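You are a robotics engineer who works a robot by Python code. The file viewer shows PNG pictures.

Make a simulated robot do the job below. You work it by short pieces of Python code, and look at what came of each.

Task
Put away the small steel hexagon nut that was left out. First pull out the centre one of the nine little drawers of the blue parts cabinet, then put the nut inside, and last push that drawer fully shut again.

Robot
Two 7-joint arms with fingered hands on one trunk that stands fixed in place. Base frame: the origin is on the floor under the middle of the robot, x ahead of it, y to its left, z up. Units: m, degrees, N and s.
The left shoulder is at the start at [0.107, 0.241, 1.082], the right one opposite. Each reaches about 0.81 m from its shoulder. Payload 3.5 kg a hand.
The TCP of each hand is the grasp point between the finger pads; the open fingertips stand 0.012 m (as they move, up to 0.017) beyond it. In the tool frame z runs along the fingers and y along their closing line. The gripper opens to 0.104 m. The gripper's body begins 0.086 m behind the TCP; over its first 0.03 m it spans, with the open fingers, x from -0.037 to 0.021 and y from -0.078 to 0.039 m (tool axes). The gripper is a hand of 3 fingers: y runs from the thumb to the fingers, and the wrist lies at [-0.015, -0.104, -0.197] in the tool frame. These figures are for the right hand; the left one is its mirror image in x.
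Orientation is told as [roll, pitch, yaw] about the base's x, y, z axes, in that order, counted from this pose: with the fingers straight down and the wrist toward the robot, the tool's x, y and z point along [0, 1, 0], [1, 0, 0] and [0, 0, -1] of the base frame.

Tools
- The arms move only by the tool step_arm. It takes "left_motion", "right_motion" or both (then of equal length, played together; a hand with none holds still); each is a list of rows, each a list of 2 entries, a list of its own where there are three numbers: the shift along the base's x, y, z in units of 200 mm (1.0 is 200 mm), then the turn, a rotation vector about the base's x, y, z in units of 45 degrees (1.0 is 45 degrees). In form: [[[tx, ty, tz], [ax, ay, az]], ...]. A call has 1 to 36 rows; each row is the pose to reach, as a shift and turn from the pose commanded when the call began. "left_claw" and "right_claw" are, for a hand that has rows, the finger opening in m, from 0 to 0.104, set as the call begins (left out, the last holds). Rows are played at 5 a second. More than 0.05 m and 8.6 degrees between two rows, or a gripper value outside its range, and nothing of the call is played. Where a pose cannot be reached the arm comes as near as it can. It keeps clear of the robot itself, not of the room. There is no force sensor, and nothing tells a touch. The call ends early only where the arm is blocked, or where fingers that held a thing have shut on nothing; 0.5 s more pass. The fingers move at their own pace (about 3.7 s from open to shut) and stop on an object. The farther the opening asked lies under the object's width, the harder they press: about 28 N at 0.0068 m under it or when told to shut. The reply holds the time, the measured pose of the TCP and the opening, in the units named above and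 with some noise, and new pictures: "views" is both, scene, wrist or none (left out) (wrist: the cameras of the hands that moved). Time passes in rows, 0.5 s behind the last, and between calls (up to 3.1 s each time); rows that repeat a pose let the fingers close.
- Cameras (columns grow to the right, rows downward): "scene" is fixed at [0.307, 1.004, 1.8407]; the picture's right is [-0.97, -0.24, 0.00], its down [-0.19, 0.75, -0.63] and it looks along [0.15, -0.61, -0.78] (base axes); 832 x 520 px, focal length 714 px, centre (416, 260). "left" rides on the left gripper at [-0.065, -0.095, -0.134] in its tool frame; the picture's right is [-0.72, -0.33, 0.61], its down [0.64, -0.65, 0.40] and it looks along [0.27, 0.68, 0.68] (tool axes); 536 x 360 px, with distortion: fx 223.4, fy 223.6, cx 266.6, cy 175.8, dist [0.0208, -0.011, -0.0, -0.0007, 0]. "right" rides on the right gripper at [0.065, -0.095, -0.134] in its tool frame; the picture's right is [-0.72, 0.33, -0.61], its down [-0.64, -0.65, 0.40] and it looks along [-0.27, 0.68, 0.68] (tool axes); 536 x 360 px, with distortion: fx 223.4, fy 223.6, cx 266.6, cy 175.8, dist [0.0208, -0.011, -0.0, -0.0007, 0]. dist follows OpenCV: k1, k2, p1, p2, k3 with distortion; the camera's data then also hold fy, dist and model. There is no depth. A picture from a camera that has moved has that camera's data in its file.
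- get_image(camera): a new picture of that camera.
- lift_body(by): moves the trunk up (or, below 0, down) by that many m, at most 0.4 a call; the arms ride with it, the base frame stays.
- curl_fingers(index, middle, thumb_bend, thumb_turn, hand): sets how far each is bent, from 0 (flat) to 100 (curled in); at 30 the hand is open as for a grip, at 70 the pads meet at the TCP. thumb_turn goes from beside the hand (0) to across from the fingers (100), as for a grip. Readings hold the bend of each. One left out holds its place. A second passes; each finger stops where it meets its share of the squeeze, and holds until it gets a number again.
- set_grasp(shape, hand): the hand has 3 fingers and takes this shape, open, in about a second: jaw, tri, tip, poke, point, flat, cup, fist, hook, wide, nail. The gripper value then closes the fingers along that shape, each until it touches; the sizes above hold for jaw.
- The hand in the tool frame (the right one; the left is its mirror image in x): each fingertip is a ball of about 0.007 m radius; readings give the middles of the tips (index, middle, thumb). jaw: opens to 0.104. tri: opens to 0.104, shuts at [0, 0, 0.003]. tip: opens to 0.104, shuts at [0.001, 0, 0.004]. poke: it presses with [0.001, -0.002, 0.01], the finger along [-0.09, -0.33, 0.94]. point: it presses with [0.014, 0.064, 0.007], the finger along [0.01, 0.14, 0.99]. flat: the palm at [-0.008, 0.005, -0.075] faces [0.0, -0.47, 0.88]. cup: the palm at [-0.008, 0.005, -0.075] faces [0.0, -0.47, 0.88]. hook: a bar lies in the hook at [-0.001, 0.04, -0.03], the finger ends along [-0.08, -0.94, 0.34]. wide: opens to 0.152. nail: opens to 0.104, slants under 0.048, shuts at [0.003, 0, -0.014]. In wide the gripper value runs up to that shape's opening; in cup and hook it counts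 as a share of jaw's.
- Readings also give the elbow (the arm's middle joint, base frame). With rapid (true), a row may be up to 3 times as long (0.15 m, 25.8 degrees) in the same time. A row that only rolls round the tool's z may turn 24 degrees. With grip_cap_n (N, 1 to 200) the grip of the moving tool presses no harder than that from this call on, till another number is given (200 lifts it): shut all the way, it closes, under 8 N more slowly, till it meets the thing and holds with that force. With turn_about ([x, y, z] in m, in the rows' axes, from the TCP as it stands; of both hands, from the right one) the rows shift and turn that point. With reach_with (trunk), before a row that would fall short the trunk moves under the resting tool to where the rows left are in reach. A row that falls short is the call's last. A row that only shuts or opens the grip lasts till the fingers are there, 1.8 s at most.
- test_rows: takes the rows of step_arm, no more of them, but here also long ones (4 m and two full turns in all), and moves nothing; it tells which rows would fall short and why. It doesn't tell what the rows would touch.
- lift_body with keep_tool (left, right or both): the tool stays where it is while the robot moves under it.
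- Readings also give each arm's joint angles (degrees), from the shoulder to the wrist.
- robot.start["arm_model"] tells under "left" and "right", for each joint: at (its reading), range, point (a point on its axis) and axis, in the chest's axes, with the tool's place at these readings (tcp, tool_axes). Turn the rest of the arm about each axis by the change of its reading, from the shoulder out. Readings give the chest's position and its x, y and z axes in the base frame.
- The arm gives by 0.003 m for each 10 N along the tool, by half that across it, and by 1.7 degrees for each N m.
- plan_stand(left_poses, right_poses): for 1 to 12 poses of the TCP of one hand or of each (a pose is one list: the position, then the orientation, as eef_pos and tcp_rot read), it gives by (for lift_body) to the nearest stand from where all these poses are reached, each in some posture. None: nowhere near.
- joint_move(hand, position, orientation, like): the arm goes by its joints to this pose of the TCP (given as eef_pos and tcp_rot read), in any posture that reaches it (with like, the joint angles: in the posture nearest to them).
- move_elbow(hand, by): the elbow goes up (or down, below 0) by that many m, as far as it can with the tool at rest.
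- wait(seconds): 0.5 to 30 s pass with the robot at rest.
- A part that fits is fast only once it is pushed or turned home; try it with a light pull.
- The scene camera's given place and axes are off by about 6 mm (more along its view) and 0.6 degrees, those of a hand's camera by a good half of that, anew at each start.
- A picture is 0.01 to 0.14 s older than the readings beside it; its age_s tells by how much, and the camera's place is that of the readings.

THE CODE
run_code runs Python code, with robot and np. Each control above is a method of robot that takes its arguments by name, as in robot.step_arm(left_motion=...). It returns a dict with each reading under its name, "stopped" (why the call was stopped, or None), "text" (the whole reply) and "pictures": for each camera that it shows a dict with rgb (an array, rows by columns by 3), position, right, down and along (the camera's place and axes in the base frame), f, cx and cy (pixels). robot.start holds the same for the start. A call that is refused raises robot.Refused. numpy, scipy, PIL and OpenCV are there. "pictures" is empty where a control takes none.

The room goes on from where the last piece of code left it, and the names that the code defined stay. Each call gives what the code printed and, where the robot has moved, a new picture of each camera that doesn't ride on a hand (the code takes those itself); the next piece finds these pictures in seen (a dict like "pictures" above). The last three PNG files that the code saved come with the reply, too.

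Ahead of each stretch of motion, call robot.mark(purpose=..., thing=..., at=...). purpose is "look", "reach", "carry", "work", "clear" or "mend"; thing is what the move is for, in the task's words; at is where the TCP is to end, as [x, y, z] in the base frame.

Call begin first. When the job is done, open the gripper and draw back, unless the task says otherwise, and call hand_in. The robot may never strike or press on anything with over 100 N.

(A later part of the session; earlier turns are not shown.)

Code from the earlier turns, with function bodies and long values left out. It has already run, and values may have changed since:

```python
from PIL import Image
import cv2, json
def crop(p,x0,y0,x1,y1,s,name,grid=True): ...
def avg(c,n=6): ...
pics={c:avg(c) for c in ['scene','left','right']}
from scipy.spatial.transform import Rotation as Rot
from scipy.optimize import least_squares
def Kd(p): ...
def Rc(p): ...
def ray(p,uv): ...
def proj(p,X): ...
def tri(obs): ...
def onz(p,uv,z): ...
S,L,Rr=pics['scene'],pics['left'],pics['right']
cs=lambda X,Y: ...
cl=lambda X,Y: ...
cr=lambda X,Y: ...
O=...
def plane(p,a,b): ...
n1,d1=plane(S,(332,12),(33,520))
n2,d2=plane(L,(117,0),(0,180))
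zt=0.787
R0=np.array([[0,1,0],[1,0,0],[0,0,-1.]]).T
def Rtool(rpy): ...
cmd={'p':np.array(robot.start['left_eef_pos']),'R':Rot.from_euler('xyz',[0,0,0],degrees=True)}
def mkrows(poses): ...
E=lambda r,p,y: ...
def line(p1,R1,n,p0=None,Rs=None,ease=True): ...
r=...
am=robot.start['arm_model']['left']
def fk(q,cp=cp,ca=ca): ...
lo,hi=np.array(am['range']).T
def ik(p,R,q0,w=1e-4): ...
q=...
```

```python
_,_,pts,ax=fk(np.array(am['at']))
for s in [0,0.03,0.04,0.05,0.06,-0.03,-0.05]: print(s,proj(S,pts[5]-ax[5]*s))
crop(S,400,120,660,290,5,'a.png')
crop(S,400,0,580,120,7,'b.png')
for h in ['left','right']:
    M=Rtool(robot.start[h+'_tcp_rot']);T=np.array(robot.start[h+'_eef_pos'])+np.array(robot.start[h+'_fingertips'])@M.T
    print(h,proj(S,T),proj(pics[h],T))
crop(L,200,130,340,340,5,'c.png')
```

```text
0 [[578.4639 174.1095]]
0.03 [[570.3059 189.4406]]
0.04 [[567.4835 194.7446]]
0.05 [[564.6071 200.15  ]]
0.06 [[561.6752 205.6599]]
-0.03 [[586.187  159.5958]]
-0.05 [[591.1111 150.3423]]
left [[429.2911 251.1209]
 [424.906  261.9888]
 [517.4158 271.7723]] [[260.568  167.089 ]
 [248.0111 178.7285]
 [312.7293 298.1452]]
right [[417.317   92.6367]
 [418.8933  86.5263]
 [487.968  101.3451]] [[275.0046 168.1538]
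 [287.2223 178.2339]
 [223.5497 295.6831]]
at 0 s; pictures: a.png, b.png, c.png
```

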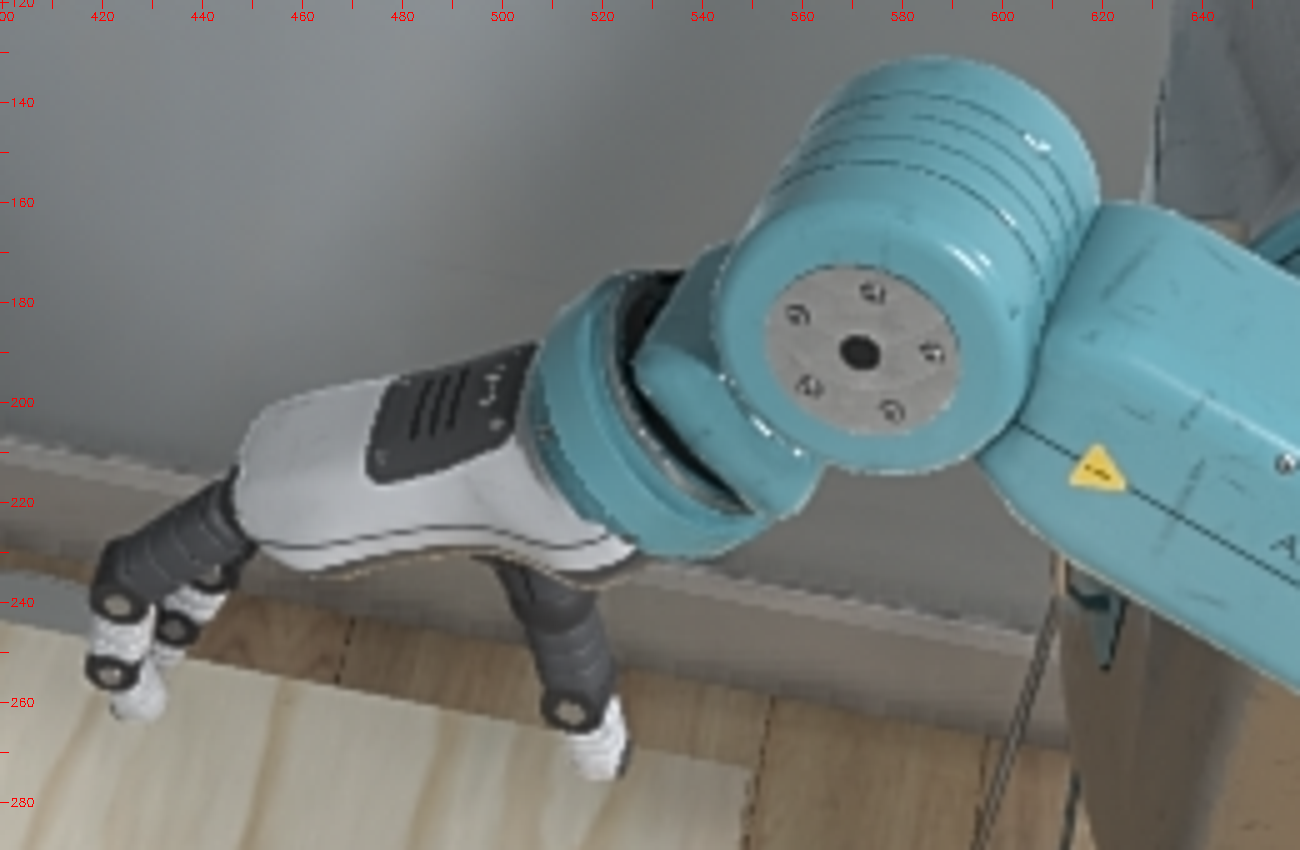

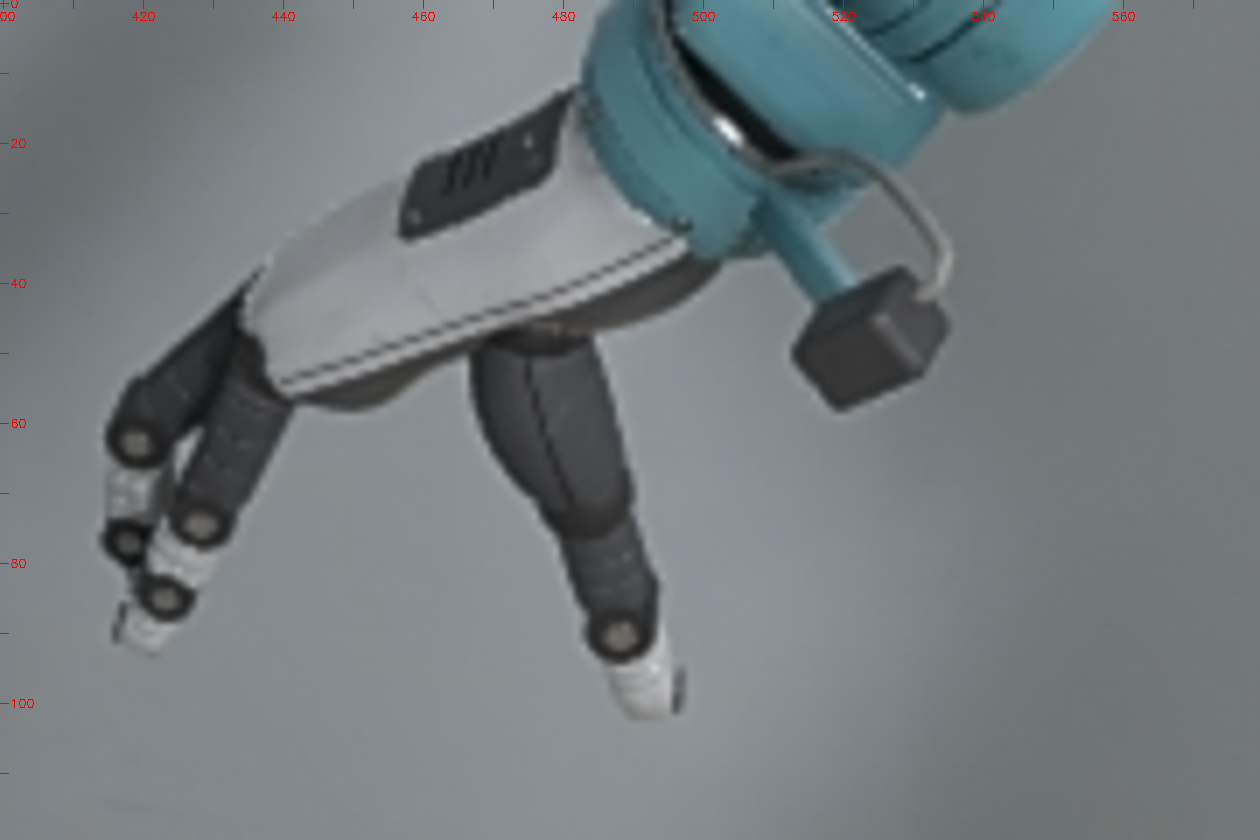

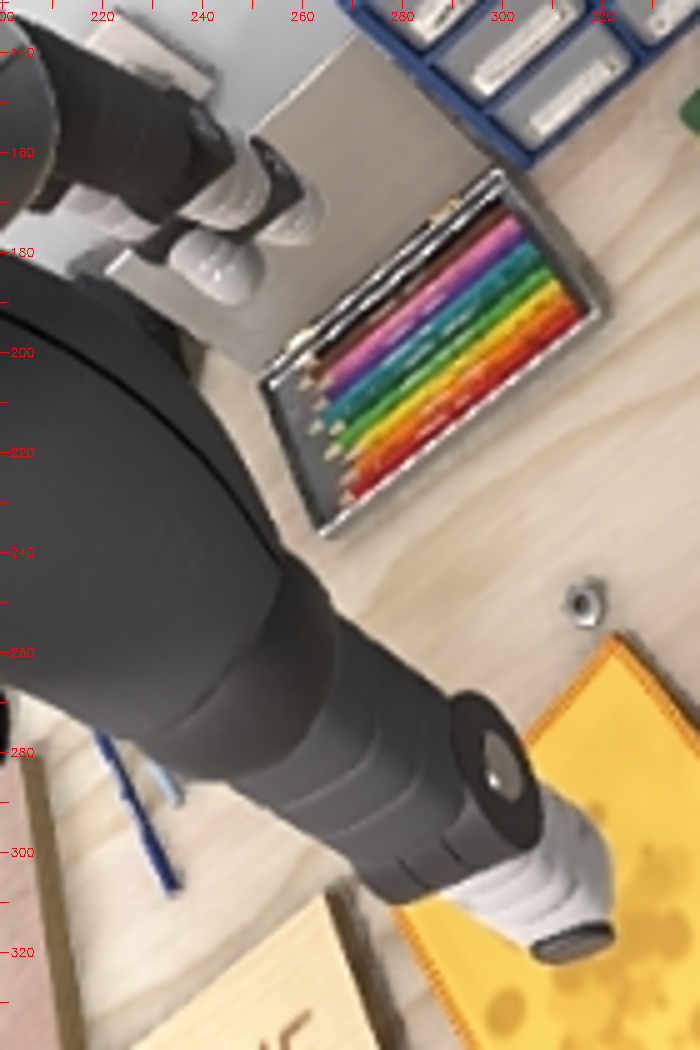

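```python
W=np.array([0.015,-0.104,-0.197])
def wline(p1,R1,n):
    w0=cmd['p']+cmd['R'].as_matrix()@R0@W; w1=np.array(p1)+R1.as_matrix()@R0@W
    return [(w-R.as_matrix()@R0@W,R) for w,R in line(w1,R1,n,p0=w0)]
def chk(poses):
    P=[(cmd['p'],cmd['R'])]+poses
    return max(np.linalg.norm(np.array(b[0])-a[0]) for a,b in zip(P,P[1:])),max(np.degrees((b[1]*a[1].inv()).magnitude()) for a,b in zip(P,P[1:]))
def show(r):
    print('stopped',r['stopped'])
    for k in ['clock','left_eef_pos','left_tcp_rot','left_grip_width','left_shape','left_bend','left_fingertips','left_joint angles','left_elbow','chest position']: print(k,r.get(k))
def go(poses,**kw):
    global last
    print('max step',chk(poses))
    r=robot.step_arm(left_motion=mkrows(poses),**kw)
    cmd['p']=np.array(poses[-1][0],float);cmd['R']=poses[-1][1]
    last=r
    print('\n'.join(l for l in r['text'].split('\n') if not l.startswith('right')));print('stopped:',r['stopped'])
    return r
Rp=E(0,-67,0)
P=wline([0.622,0.301,0.884],Rp,18)
print(chk(P),robot.test_rows(left_motion=mkrows(P))['text'])
robot.mark(purpose='reach',thing='centre drawer of the blue parts cabinet',at=[0.622,0.301,0.884])
r=go(P,left_claw=0.03)
L1=avg('left');S1=avg('scene');r1=r
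crop(L1,0,0,536,360,3,'a.png')
crop(S1,260,200,440,340,7,'b.png')
```

```text
(np.float64(0.033377329355247114), np.float64(5.81721395184217)) every row is in reach
left fingertips at the last pose, as now bent (base frame): [[0.648, 0.296, 0.937], [0.649, 0.313, 0.938], [0.601, 0.302, 0.83]]
max step (np.float64(0.033377329355247114), np.float64(5.81721395184217))
clock: 4.0
left_eef_pos: [0.622, 0.3027, 0.885]
left_tcp_rot: [-0.1, -67.3, 0.0]
left_grip_width: 0.0293
left_shape: jaw
left_bend: [59.0, 58.0, 59.0, 100.0]
left_fingertips: [[-0.0062, 0.0214, 0.0049], [0.011, 0.022, 0.0041], [0.0007, -0.0231, 0.0031]]
left_joint angles: [33.3, 58.3, -46.5, 112.0, -64.4, -48.0, 115.3]
left_elbow: [0.1833, 0.4864, 0.921]
left joints allow a turn about the tool's z of: [80.0, -210.0]
trunk travel left (down, up): [-0.181, 0.573]
chest position: [0.0871, 0.0012, 1.0871]
chest axes: [[0.9702, 0.0, -0.2424], [0.0, 1.0, 0.0], [0.2424, 0.0, 0.9702]]
stopped: None
at 4 s; pictures: scene, a.png, b.png
```

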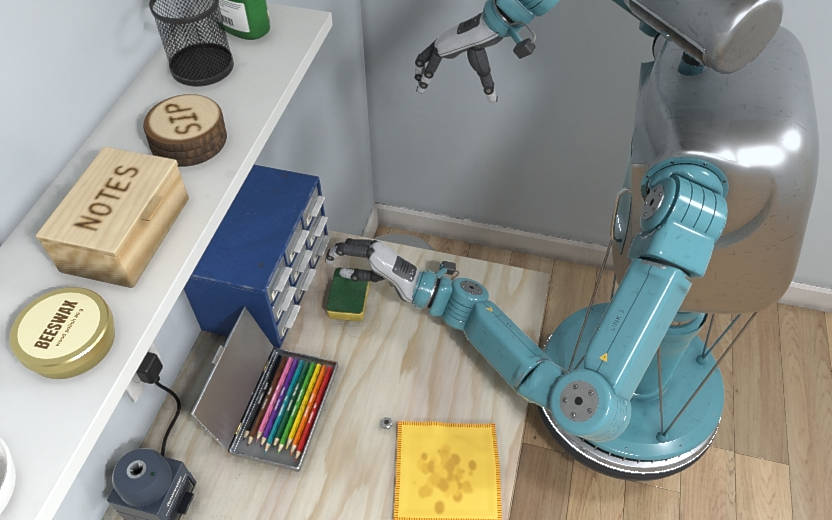

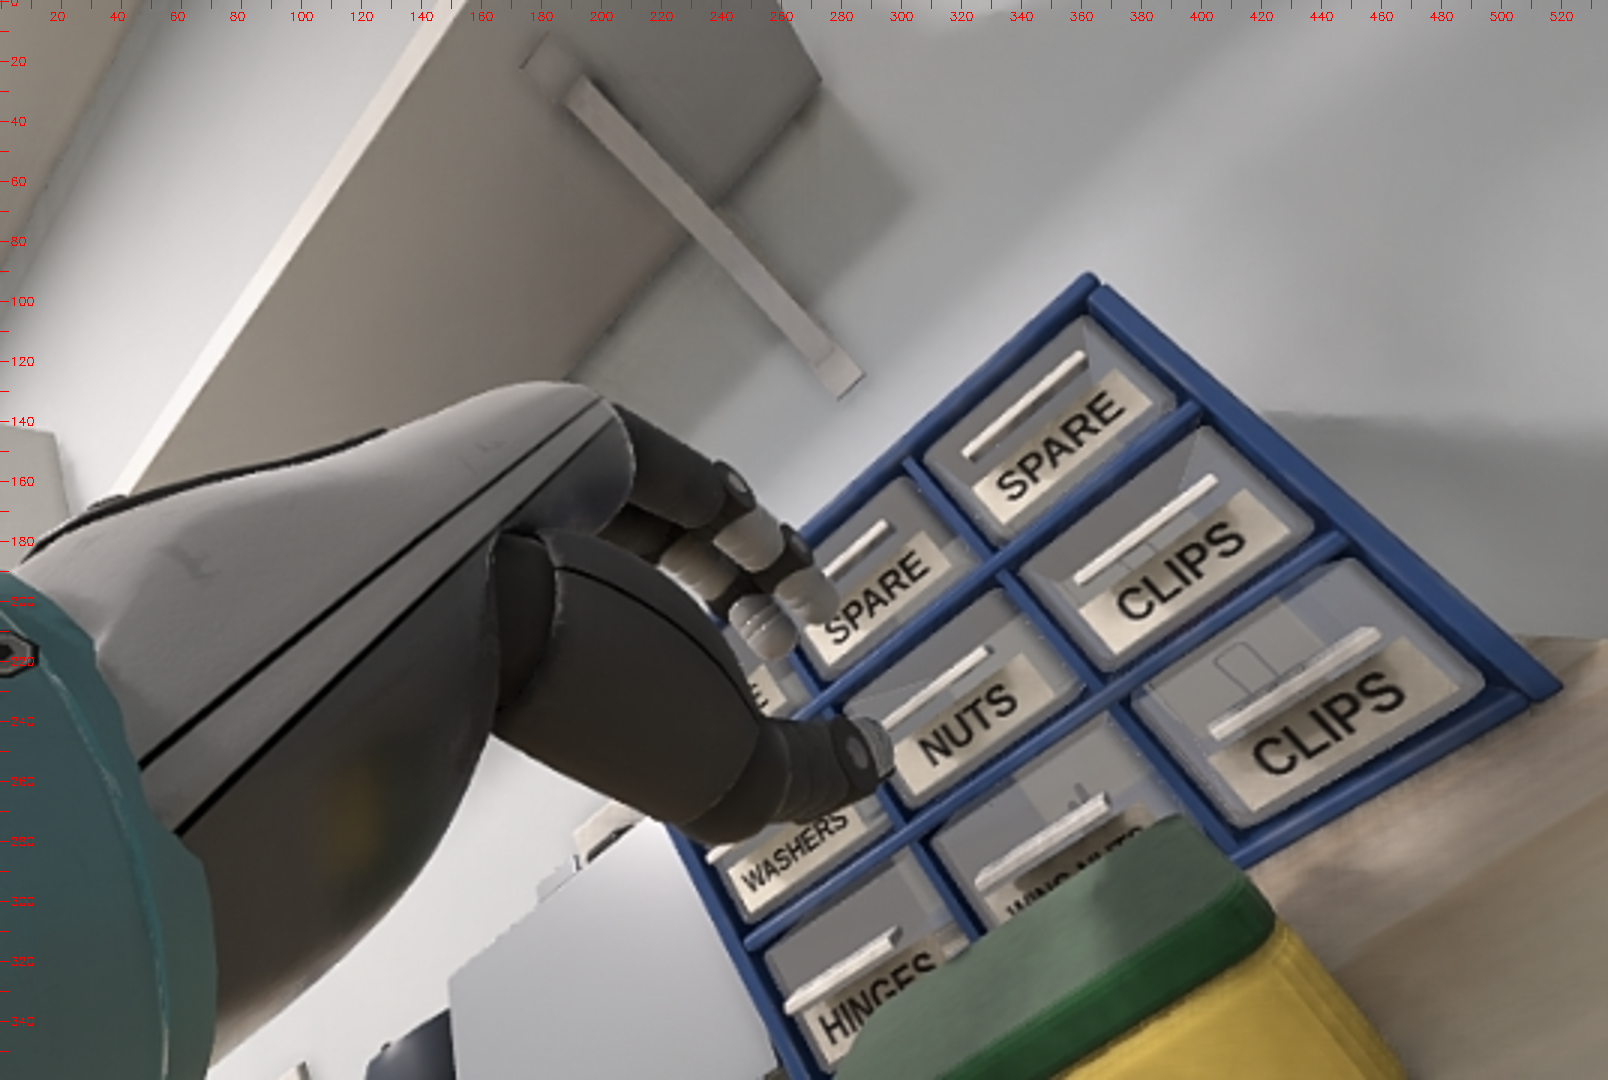

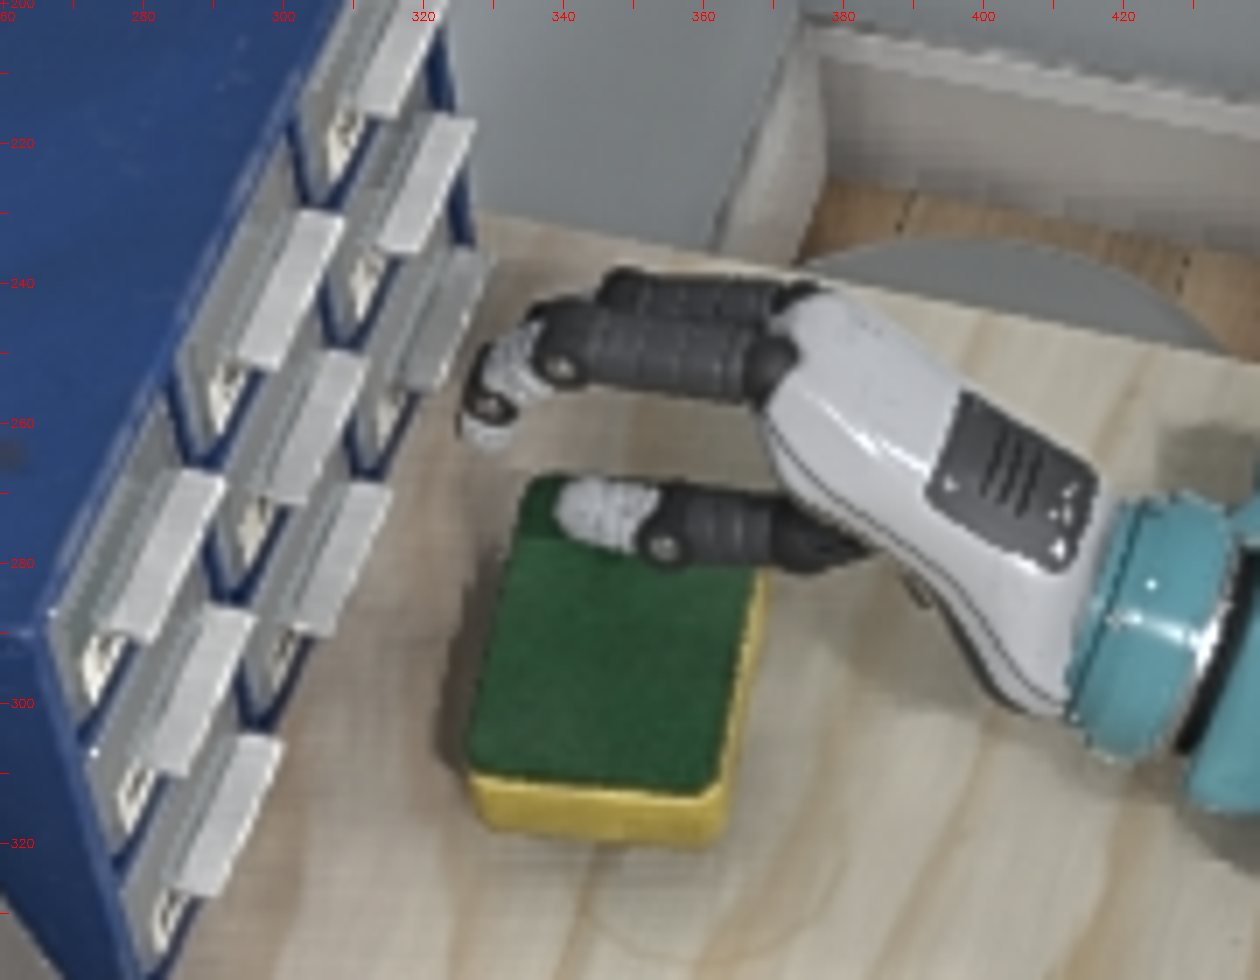

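```python
crop(L1,230,160,390,310,8,'a.png')
crop(L1,300,80,440,210,8,'b.png')
crop(L1,380,160,530,300,8,'c.png')
def tips(r): return np.array(r['left_eef_pos'])+np.array(r['left_fingertips'])@Rtool(r['left_tcp_rot']).T
print(tips(r1),proj(L1,tips(r1)),proj(S1,tips(r1)))
print({k:v for k,v in L1.items() if k!='rgb'})
print(robot.get_image(camera='left').keys())
```

```text
[[0.6348 0.2965 0.9029]
 [0.6343 0.3137 0.9037]
 [0.6159 0.3034 0.8625]] [[271.6673 196.2013]
 [256.4839 207.6292]
 [284.5561 246.0968]] [[329.3248 257.1586]
 [326.3116 264.5902]
 [340.6254 276.9639]]
{'position': array([0.4621, 0.2379, 0.849 ]), 'right': array([ 0.4372, -0.7205, -0.5382]), 'down': array([ 0.1197,  0.6397, -0.7592]), 'along': array([0.8913, 0.2675, 0.366 ]), 'f': 223.4, 'cx': 266.6, 'cy': 175.8, 'fy': 223.6, 'dist': array([ 0.0208, -0.011 , -0.    , -0.0007,  0.    ]), 'model': 'radial', 'age_s': 0.017}
dict_keys(['stopped', 'text', 'taken', 'pictures'])
at 4 s; pictures: a.png, b.png, c.png
```

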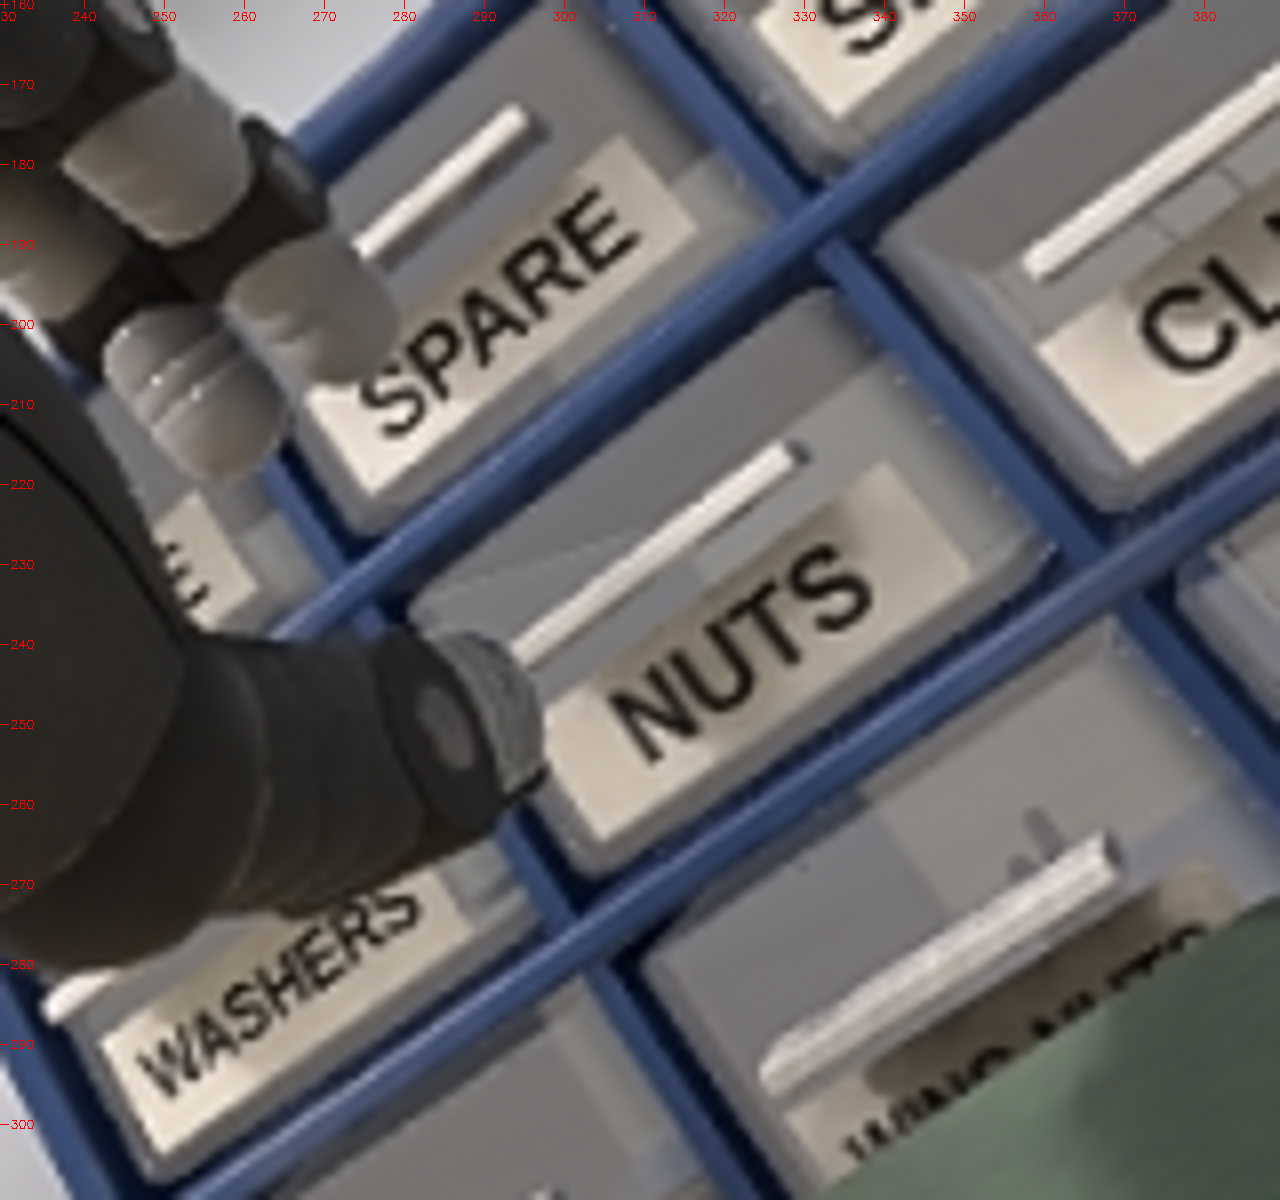

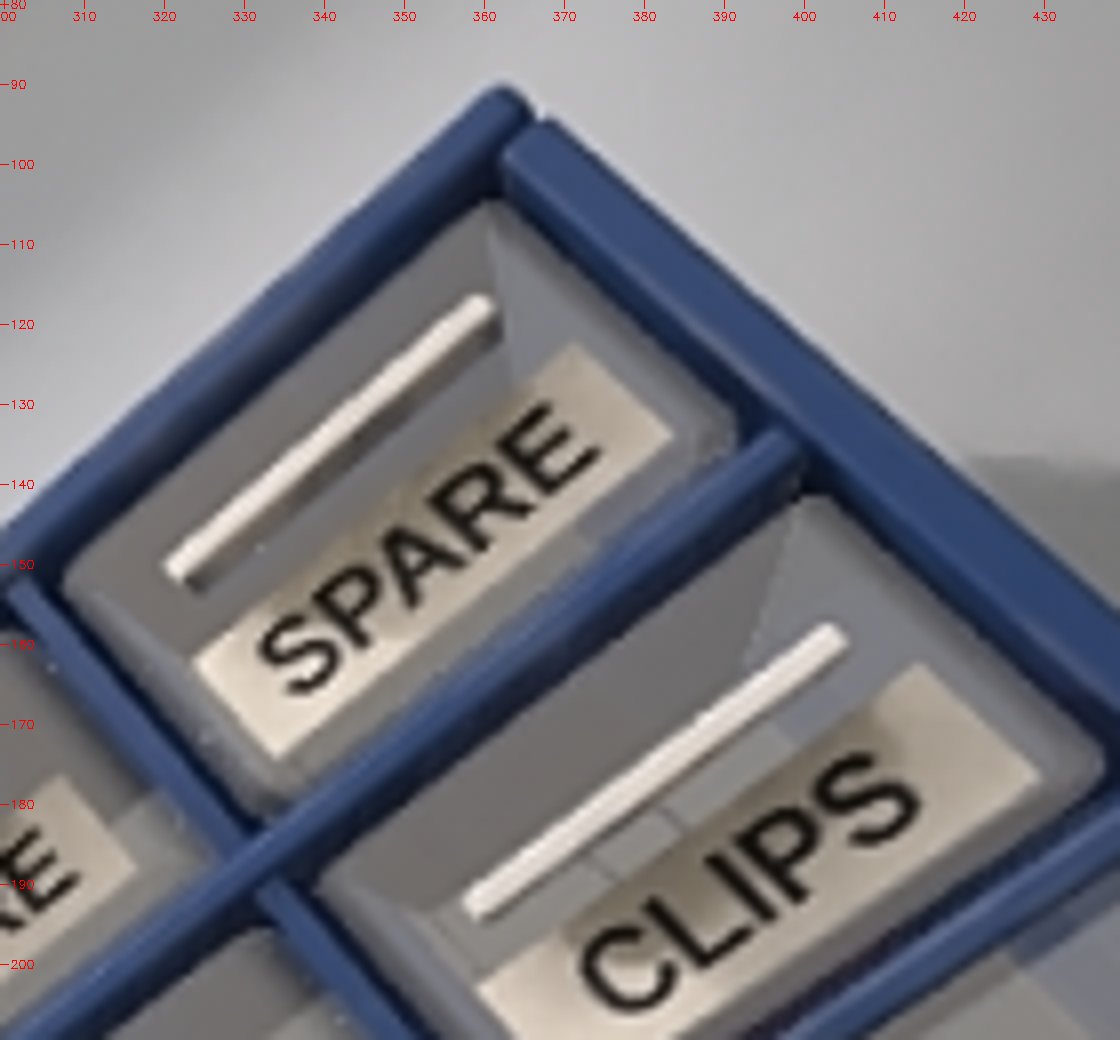

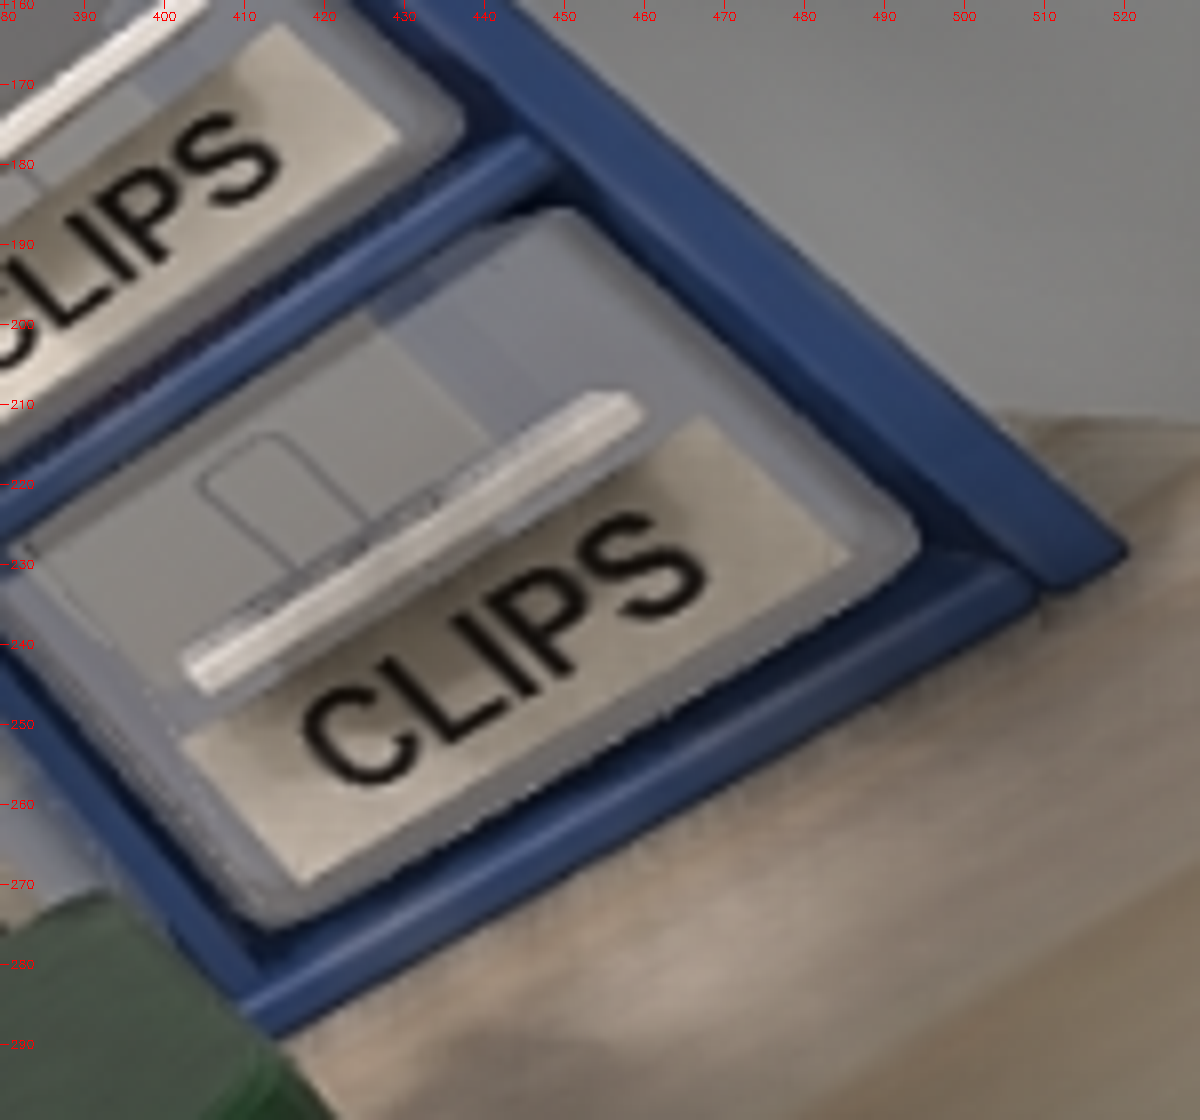

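```python
def mk(cam,p,x0,y0,s): return lambda X,Y:(cam,p,np.array([x0+X/s-.5,y0+Y/s-.5]))
a=mk('L',L1,230,160,8);b=mk('L',L1,300,80,8);c=mk('L',L1,380,160,8)
s14=mk('S',S,280,215,14);s6=mk('S',S,230,155,6);r7=mk('R',Rr,50,0,7);l7=mk('L',L,240,15,7)
OB=[]
def add(kind,cr_,o,sig): OB.append((kind,cr_,o,sig))
for k,cr_,o in [('tR',(0,0),a(791,453)),('tR',(0,1),a(521,113)),('tR',(0,-1),a(1108,866)),('tL',(0,-1),a(768,1080)),('tL',(1,0),a(50,1012)),('tL',(-1,0),a(1030,270)),
 ('lTR',(0,0),a(886,460)),('lBR',(0,0),a(974,570)),('lBL',(0,0),a(604,845)),('lTR',(0,1),a(622,134)),('lBR',(0,1),a(699,226)),('lBL',(0,1),a(372,497)),('lTL',(0,1),a(305,398)),
 ('lTL',(1,0),a(98,1042)),('lBL',(1,0),a(163,1156)),('lBR',(1,0),a(474,930)),('lTL',(-1,0),a(1037,346)),('lBL',(-1,0),a(1138,468)),
 ('tR',(-1,1),b(487,300)),('tL',(-1,1),b(172,575)),('tR',(-1,0),b(840,632)),('lTR',(-1,1),b(576,342)),('lBR',(-1,1),b(675,435)),('lBL',(-1,1),b(277,760)),('lTL',(-1,1),b(192,659)),('lTR',(-1,0),b(920,661)),('lBR',(-1,0),b(1042,776)),
 ('tR',(-1,-1),c(636,403)),('tL',(-1,-1),c(194,683)),('lTR',(-1,-1),c(703,413)),('lBR',(-1,-1),c(855,555)),('lBL',(-1,-1),c(303,887)),('lTL',(-1,-1),c(179,741))]: add(k,cr_,o,0.35)
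for cr_,v in {(0,1):[(322,207),(410,222),(277,527),(195,510)],(0,0):[(372,488),(460,502),(333,800),(252,785)],(0,-1):[(420,752),(507,766),(388,1058),(305,1040)],(-1,0):[(590,15),(674,28),(555,293),(475,280)],(-1,-1):[(635,283),(716,295),(597,570),(520,555)]}.items():
    for k,u in zip(['tBRt','tRt','tL','tBLt'],v): add(k,cr_,s14(*u),0.6)
for cr_,v in {(1,1):[(373,677),(310,820)],(1,0):[(400,795),(338,933)],(1,-1):[(423,903),(368,1038)],(-1,1):[(571,250),(520,370)]}.items():
    for k,u in zip(['tRt','tL'],v): add(k,cr_,s6(*u),0.6)
for cr_,u in {(1,1):(184,122),(1,0):(177,320),(1,-1):(170,480),(0,1):(521,413),(0,0):(484,573),(0,-1):(455,706),(-1,-1):(708,908)}.items(): add('tL',cr_,r7(*u),0.6)
for cr_,u in {(1,1):(381,290),(1,0):(355,470),(1,-1):(335,608),(0,1):(696,568),(0,0):(648,708),(0,-1):(610,826)}.items(): add('tR',cr_,r7(*u),0.6)
for cr_,u in {(1,1):(447,373),(1,0):(418,530),(1,-1):(392,660),(0,1):(742,632),(0,0):(692,756),(-1,1):(1007,855),(-1,0):(935,957)}.items(): add('lBR',cr_,r7(*u),0.6)
for cr_,u in {(1,1):(316,866),(1,0):(400,940),(0,1):(502,695),(0,0):(577,783),(-1,1):(708,503),(-1,0):(772,608),(-1,-1):(824,700)}.items(): add('lBL',cr_,l7(*u),0.5)
l5=mk('L',L,200,130,5)
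FREE={'spot1':[s6(185,660),l7(273,685),r7(437,67)],'spot2':[s6(331,125),l7(705,165),r7(1193,655)],
'bfl':[s6(300,1158),l7(462,1043),r7(135,490)],'bfr':[l7(1017,562),r7(903,1095),c(1134,552)],'tbr':[l7(595,74),r7(1355,573)],
'nut':[('S',S,np.array([386.0,421.5])),('L',L,np.array([315.9,250.4]))],
'cloth':[('S',S,np.array([396.8,420.8])),('L',L,np.array([322.4,255.8]))]}
FIX=[]  # known base points seen by a camera
T1=tips(r1);T0=tips(robot.start)
FIX+=[(T1[1],('S',S,np.array([329.3,260.0])),1.2),(T1[2],('S',S,np.array([343.3,272.3])),1.2),(T0[1],('S',S,np.array([427.3,258.7])),1.5),(T0[2],('S',S,np.array([520,270.5])),1.5),
 (T1[0],a(335,320),2),(T1[1],a(222,415),2),(T0[1],('L',L,np.array([245.5,183.5])),2)]
names=['ox','oy','oz','yaw','py','pz','tw','td','lw','lt','lb']
m0=np.array([0.674,0.301,0.878,0,0.082,0.053,0.023,0.012,0.028,-0.008,-0.022])
def mp(m,k,cr_):
    ox,oy,oz,yaw,py,pz,tw,td,lw,lt,lb=m;tt=0.0016
    v={'tR':(0,-tw,0),'tL':(0,tw,0),'tRt':(0,-tw,tt),'tBRt':(td,-tw,tt),'tBLt':(td,tw,tt),'lTR':(td,-lw,lt),'lTL':(td,lw,lt),'lBR':(td,-lw,lb),'lBL':(td,lw,lb)}[k]
    v=np.array(v)+[0,cr_[0]*py,cr_[1]*pz]
    return m[:3]+Rot.from_rotvec([0,0,yaw]).apply(v)
def corr(p,e):
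    q=dict(p);M=Rc(p);q['position']=p['position']+M@e[:3];M=M@Rot.from_rotvec(e[3:]).as_matrix()
    q['right'],q['down'],q['along']=M.T;return q
SAMEZ=[('bfl','bfr'),('spot1','spot2')]
def solve():
    global CE,m,FP
    fk_=list(FREE)
    views=[]
    for o in [ob[2] for ob in OB]+[o for v in FREE.values() for o in v]:
        if o[0]=='L' and not any(o[1] is v for v in views): views.append(o[1])
    nv=len(views)
    x0=np.r_[m0,np.zeros(18+6*nv),np.concatenate([tri([o[1:] for o in FREE[k]])[0] for k in fk_])]
    sg=np.r_[[.004,.004,.008],np.radians([.45]*3),[.0025,.0025,.003],np.radians([.3]*3),[.0025,.0025,.003],np.radians([.3]*3),np.tile(np.r_[[.0004]*3,np.radians([.08]*3)],nv)]
    def f(x):
        m=x[:11];ce=dict(zip('SLR',x[11:29].reshape(3,6)));ve=x[29:29+6*nv].reshape(nv,6);fp=dict(zip(fk_,x[29+6*nv:].reshape(-1,3)))
        cache={}
        def pr(o,X):
            if id(o[1]) not in cache:
                e=ce[o[0]].copy()
                for i,v in enumerate(views):
                    if v is o[1]: e+=ve[i]
                q=corr(o[1],e);cache[id(o[1])]=(q['position'],Rc(q))+Kd(q)
            P,M,K,d=cache[id(o[1])]
            return cv2.projectPoints(((X-P)@M)[None],np.zeros(3),np.zeros(3),K,d)[0][0,0]-o[2]
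        res=[pr(o,mp(m,k,cr_))/s for k,cr_,o,s in OB]
        res+=[pr(o,fp[k])/0.6 for k in fk_ for o in FREE[k]]
        res+=[pr(o,X)/s for X,o,s in FIX]
        res+=[[(fp[i][2]-fp[j][2])/0.001 for i,j in SAMEZ]]
        return np.r_[np.concatenate(res),x[11:29+6*nv]/sg]
    s=least_squares(f,x0,x_scale=0.001,loss='soft_l1',f_scale=2)
    x=s.x;sd=np.sqrt(np.diag(np.linalg.inv(s.jac.T@s.jac)))
    m=x[:11];CE=dict(zip('SLR',x[11:29].reshape(3,6)));FP=dict(zip(fk_,x[29+6*nv:].reshape(-1,3)))
    print('rms',np.sqrt(np.mean(s.fun**2)),'max',np.abs(s.fun).max())
    for n,v,e in zip(names,m,sd): print(n,round(v,4),round(e,4))
    for k,v in CE.items(): print(k,v[:3],np.degrees(v[3:]))
    for (k,v),e in zip(FP.items(),sd[29+6*nv:].reshape(-1,3)): print(k,v,e)
    for X,o,s_ in FIX: print('fix',o[0],proj(corr(o[1],CE[o[0]]),X)[0]-o[2])
solve()
```

```text
rms 0.7928657777855942 max 3.087618592911194
ox 0.6838 0.001
oy 0.2994 0.0009
oz 0.8684 0.001
yaw -0.0045 0.003
py 0.083 0.0004
pz 0.0542 0.0002
tw 0.0239 0.0001
td 0.0139 0.0003
lw 0.0301 0.0002
lt -0.0064 0.0002
lb -0.0235 0.0002
S [ 0.002  -0.002  -0.0096] [-0.38   -0.3693 -0.3732]
L [ 0.0002 -0.0032 -0.0013] [0.0557 0.0521 0.3564]
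R [0.0019 0.0013 0.001 ] [-0.5279  0.0361  0.386 ]
spot1 [0.7244 0.3835 0.9485] [0.0014 0.0012 0.0012]
spot2 [0.7596 0.1827 0.9481] [0.0018 0.0014 0.0013]
bfl [0.7    0.4291 0.7791] [0.0016 0.0013 0.0015]
bfr [0.698  0.1693 0.7794] [0.002  0.0012 0.0013]
tbr [0.8458 0.169  0.9484] [0.0051 0.0017 0.0029]
nut [0.4808 0.521  0.7864] [0.0016 0.0014 0.0029]
cloth [0.4643 0.5145 0.7842] [0.0016 0.0014 0.0029]
fix S [1.2224 0.4328]
fix S [1.3462 0.4608]
fix S [0.6231 0.1292]
fix S [-0.5311 -1.362 ]
fix L [-0.0153  0.4836]
fix L [-0.8978 -0.0224]
fix L [ 2.2681 -1.2276]
at 4 s; pictures: none, as the robot has not moved
```

```python
def over(p,cam,x0,y0,x1,y1,s,name,balls=(),lines=(),rad=0.007):
    crop(p,x0,y0,x1,y1,s,name);A=np.array(Image.open(name));q=corr(p,CE[cam])
    t=lambda uv:(int((uv[0]-x0+.5)*s),int((uv[1]-y0+.5)*s))
    for X in balls:
        d=(np.array(X)-q['position'])@q['along'];cv2.circle(A,t(proj(q,X)[0]),max(2,int(rad*q['f']/d*s)),(0,255,0),1)
    for Ln in lines:
        U=proj(q,Ln)
        for u,v in zip(U,U[1:]): cv2.line(A,t(u),t(v),(255,0,255),1)
    Image.fromarray(A).save(name)
tab=[mp(m,k,(0,0)) for k in ['tRt','tBRt','tBLt','tL','tR']]
over(S1,'S',285,235,365,295,14,'a.png',T1,[tab])
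over(L1,'L',235,175,345,275,10,'b.png',T1,[tab])
over(S,'S',410,230,535,285,11,'c.png',T0)
```

```text
at 4 s; pictures: a.png, b.png, c.png
```

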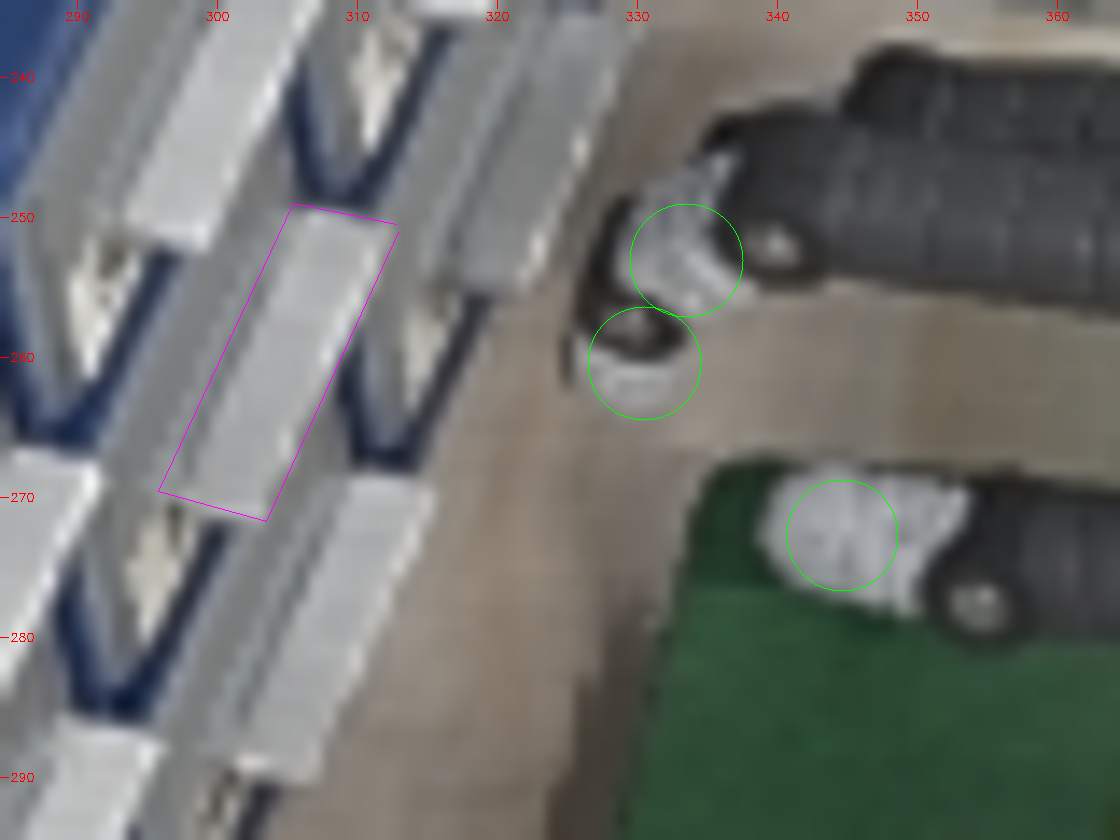

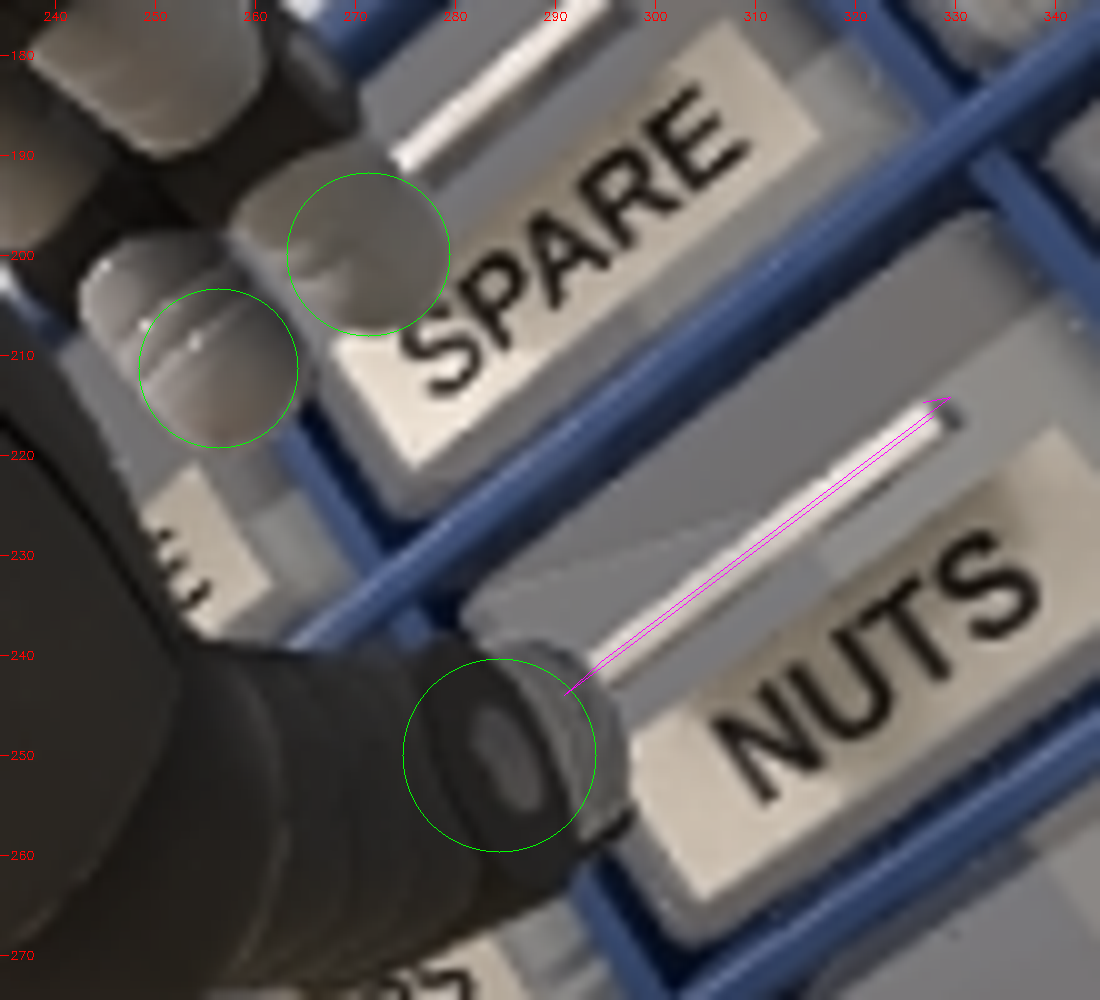

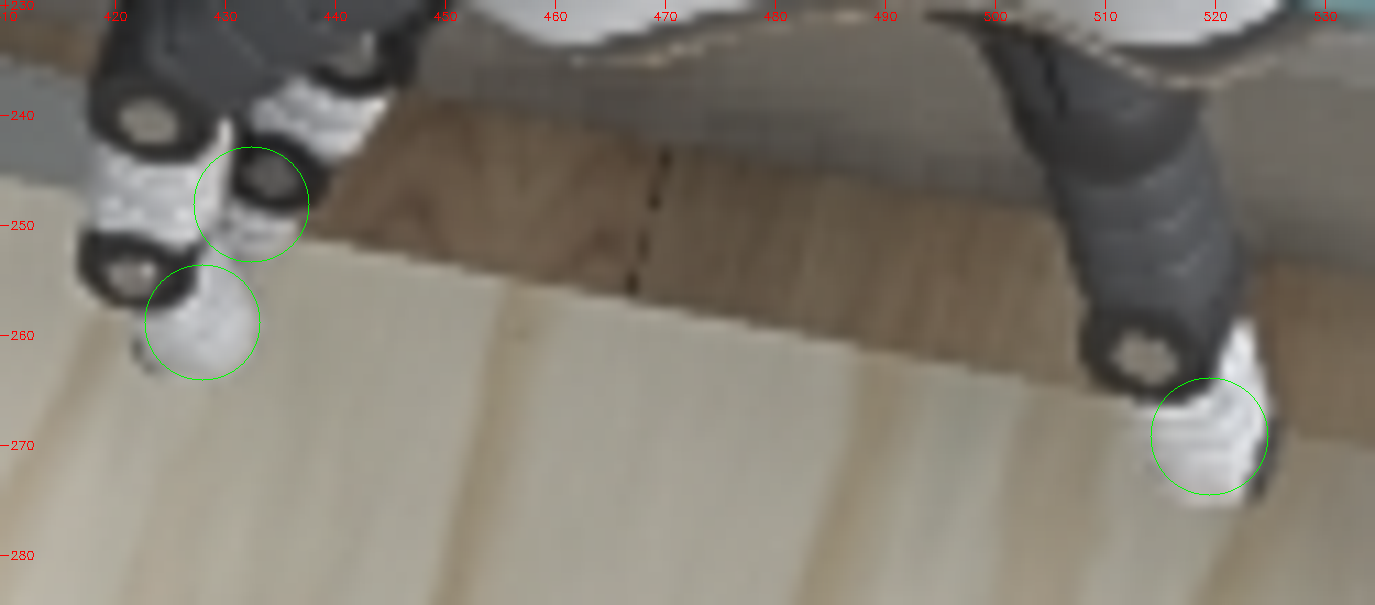

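```python
cmd['p']=np.array([0.6225,0.3029,0.8843])
Rp=E(0,-70,0)
def bez(ctrl,R1,n,p0=None,Rs=None,rs=1.0):
    from math import comb
    C=np.array([cmd['p'] if p0 is None else p0]+list(ctrl),float);Rs=cmd['R'] if Rs is None else Rs
    rv=(R1*Rs.inv()).as_rotvec();d=len(C)-1
    u=np.linspace(0,1,400);B=sum(comb(d,k)*(u**k*(1-u)**(d-k))[:,None]*C[k] for k in range(d+1))
    al=np.r_[0,np.cumsum(np.linalg.norm(np.diff(B,axis=0),axis=1))];al/=al[-1];out=[]
    for i in range(1,n+1):
        t=i/n;s=0.5-0.5*np.cos(np.pi*t);sr=0.5-0.5*np.cos(np.pi*min(1,t/rs))
        out.append((np.array([np.interp(s,al,B[:,k]) for k in range(3)]),Rot.from_rotvec(rv*sr)*Rs))
    return out
tgt=[0.677,0.2985,0.8695]
robot.mark(purpose='reach',thing='centre drawer of the blue parts cabinet',at=tgt)
r2=go(bez([[0.645,0.2985,0.8695],tgt],Rp,8,rs=0.7),left_claw=0.015)
L2=avg('left');S2=avg('scene')
CO=np.array([-0.065,-0.095,-0.134])
Mct=R0.T@Rc(L)
def campose(p):
    M=Rc(p)@Mct.T;return p['position']-M@CO,M
def tips2(p,r):
    P,M=campose(p);return P+np.array(r['left_fingertips'])@M.T
T2=tips2(L2,r2);print(campose(L2),T2)
over(S2,'S',275,225,355,290,14,'a.png',T2,[tab])
over(L2,'L',215,160,345,280,9,'b.png',T2,[tab,[mp(m,k,(0,0)) for k in ['lTL','lTR','lBR','lBL','lTL']]])
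crop(L2,0,0,536,360,3,'c.png')
```

```text
max step (np.float64(0.01100249203291817), np.float64(0.8187723228313192))
clock: 5.9
left_eef_pos: [0.6776, 0.2994, 0.8696]
left_tcp_rot: [0.2, -69.6, -0.2]
left_grip_width: 0.0155
left_shape: jaw
left_bend: [64.0, 64.0, 64.0, 100.0]
left_fingertips: [[-0.0062, 0.0146, 0.0036], [0.0113, 0.0144, 0.0038], [0.0004, -0.0155, 0.0026]]
left_joint angles: [40.7, 48.7, -48.6, 95.7, -74.0, -42.8, 123.3]
left_elbow: [0.2199, 0.4561, 0.8968]
left joints allow a turn about the tool's z of: [120.0, -310.0]
trunk travel left (down, up): [-0.181, 0.573]
chest position: [0.0862, -0.0004, 1.0873]
chest axes: [[0.9703, 0.0, -0.2419], [0.0, 1.0, 0.0], [0.2419, 0.0, 0.9703]]
stopped: None
(array([0.6786, 0.2991, 0.8678]), array([[ 0.0008,  0.347 ,  0.9379],
       [ 1.    , -0.0011, -0.0005],
       [ 0.0009,  0.9379, -0.347 ]])) [[0.687  0.2929 0.8802]
 [0.6872 0.3104 0.8799]
 [0.6757 0.2995 0.8523]]
at 6 s; pictures: scene, a.png, b.png, c.png
```

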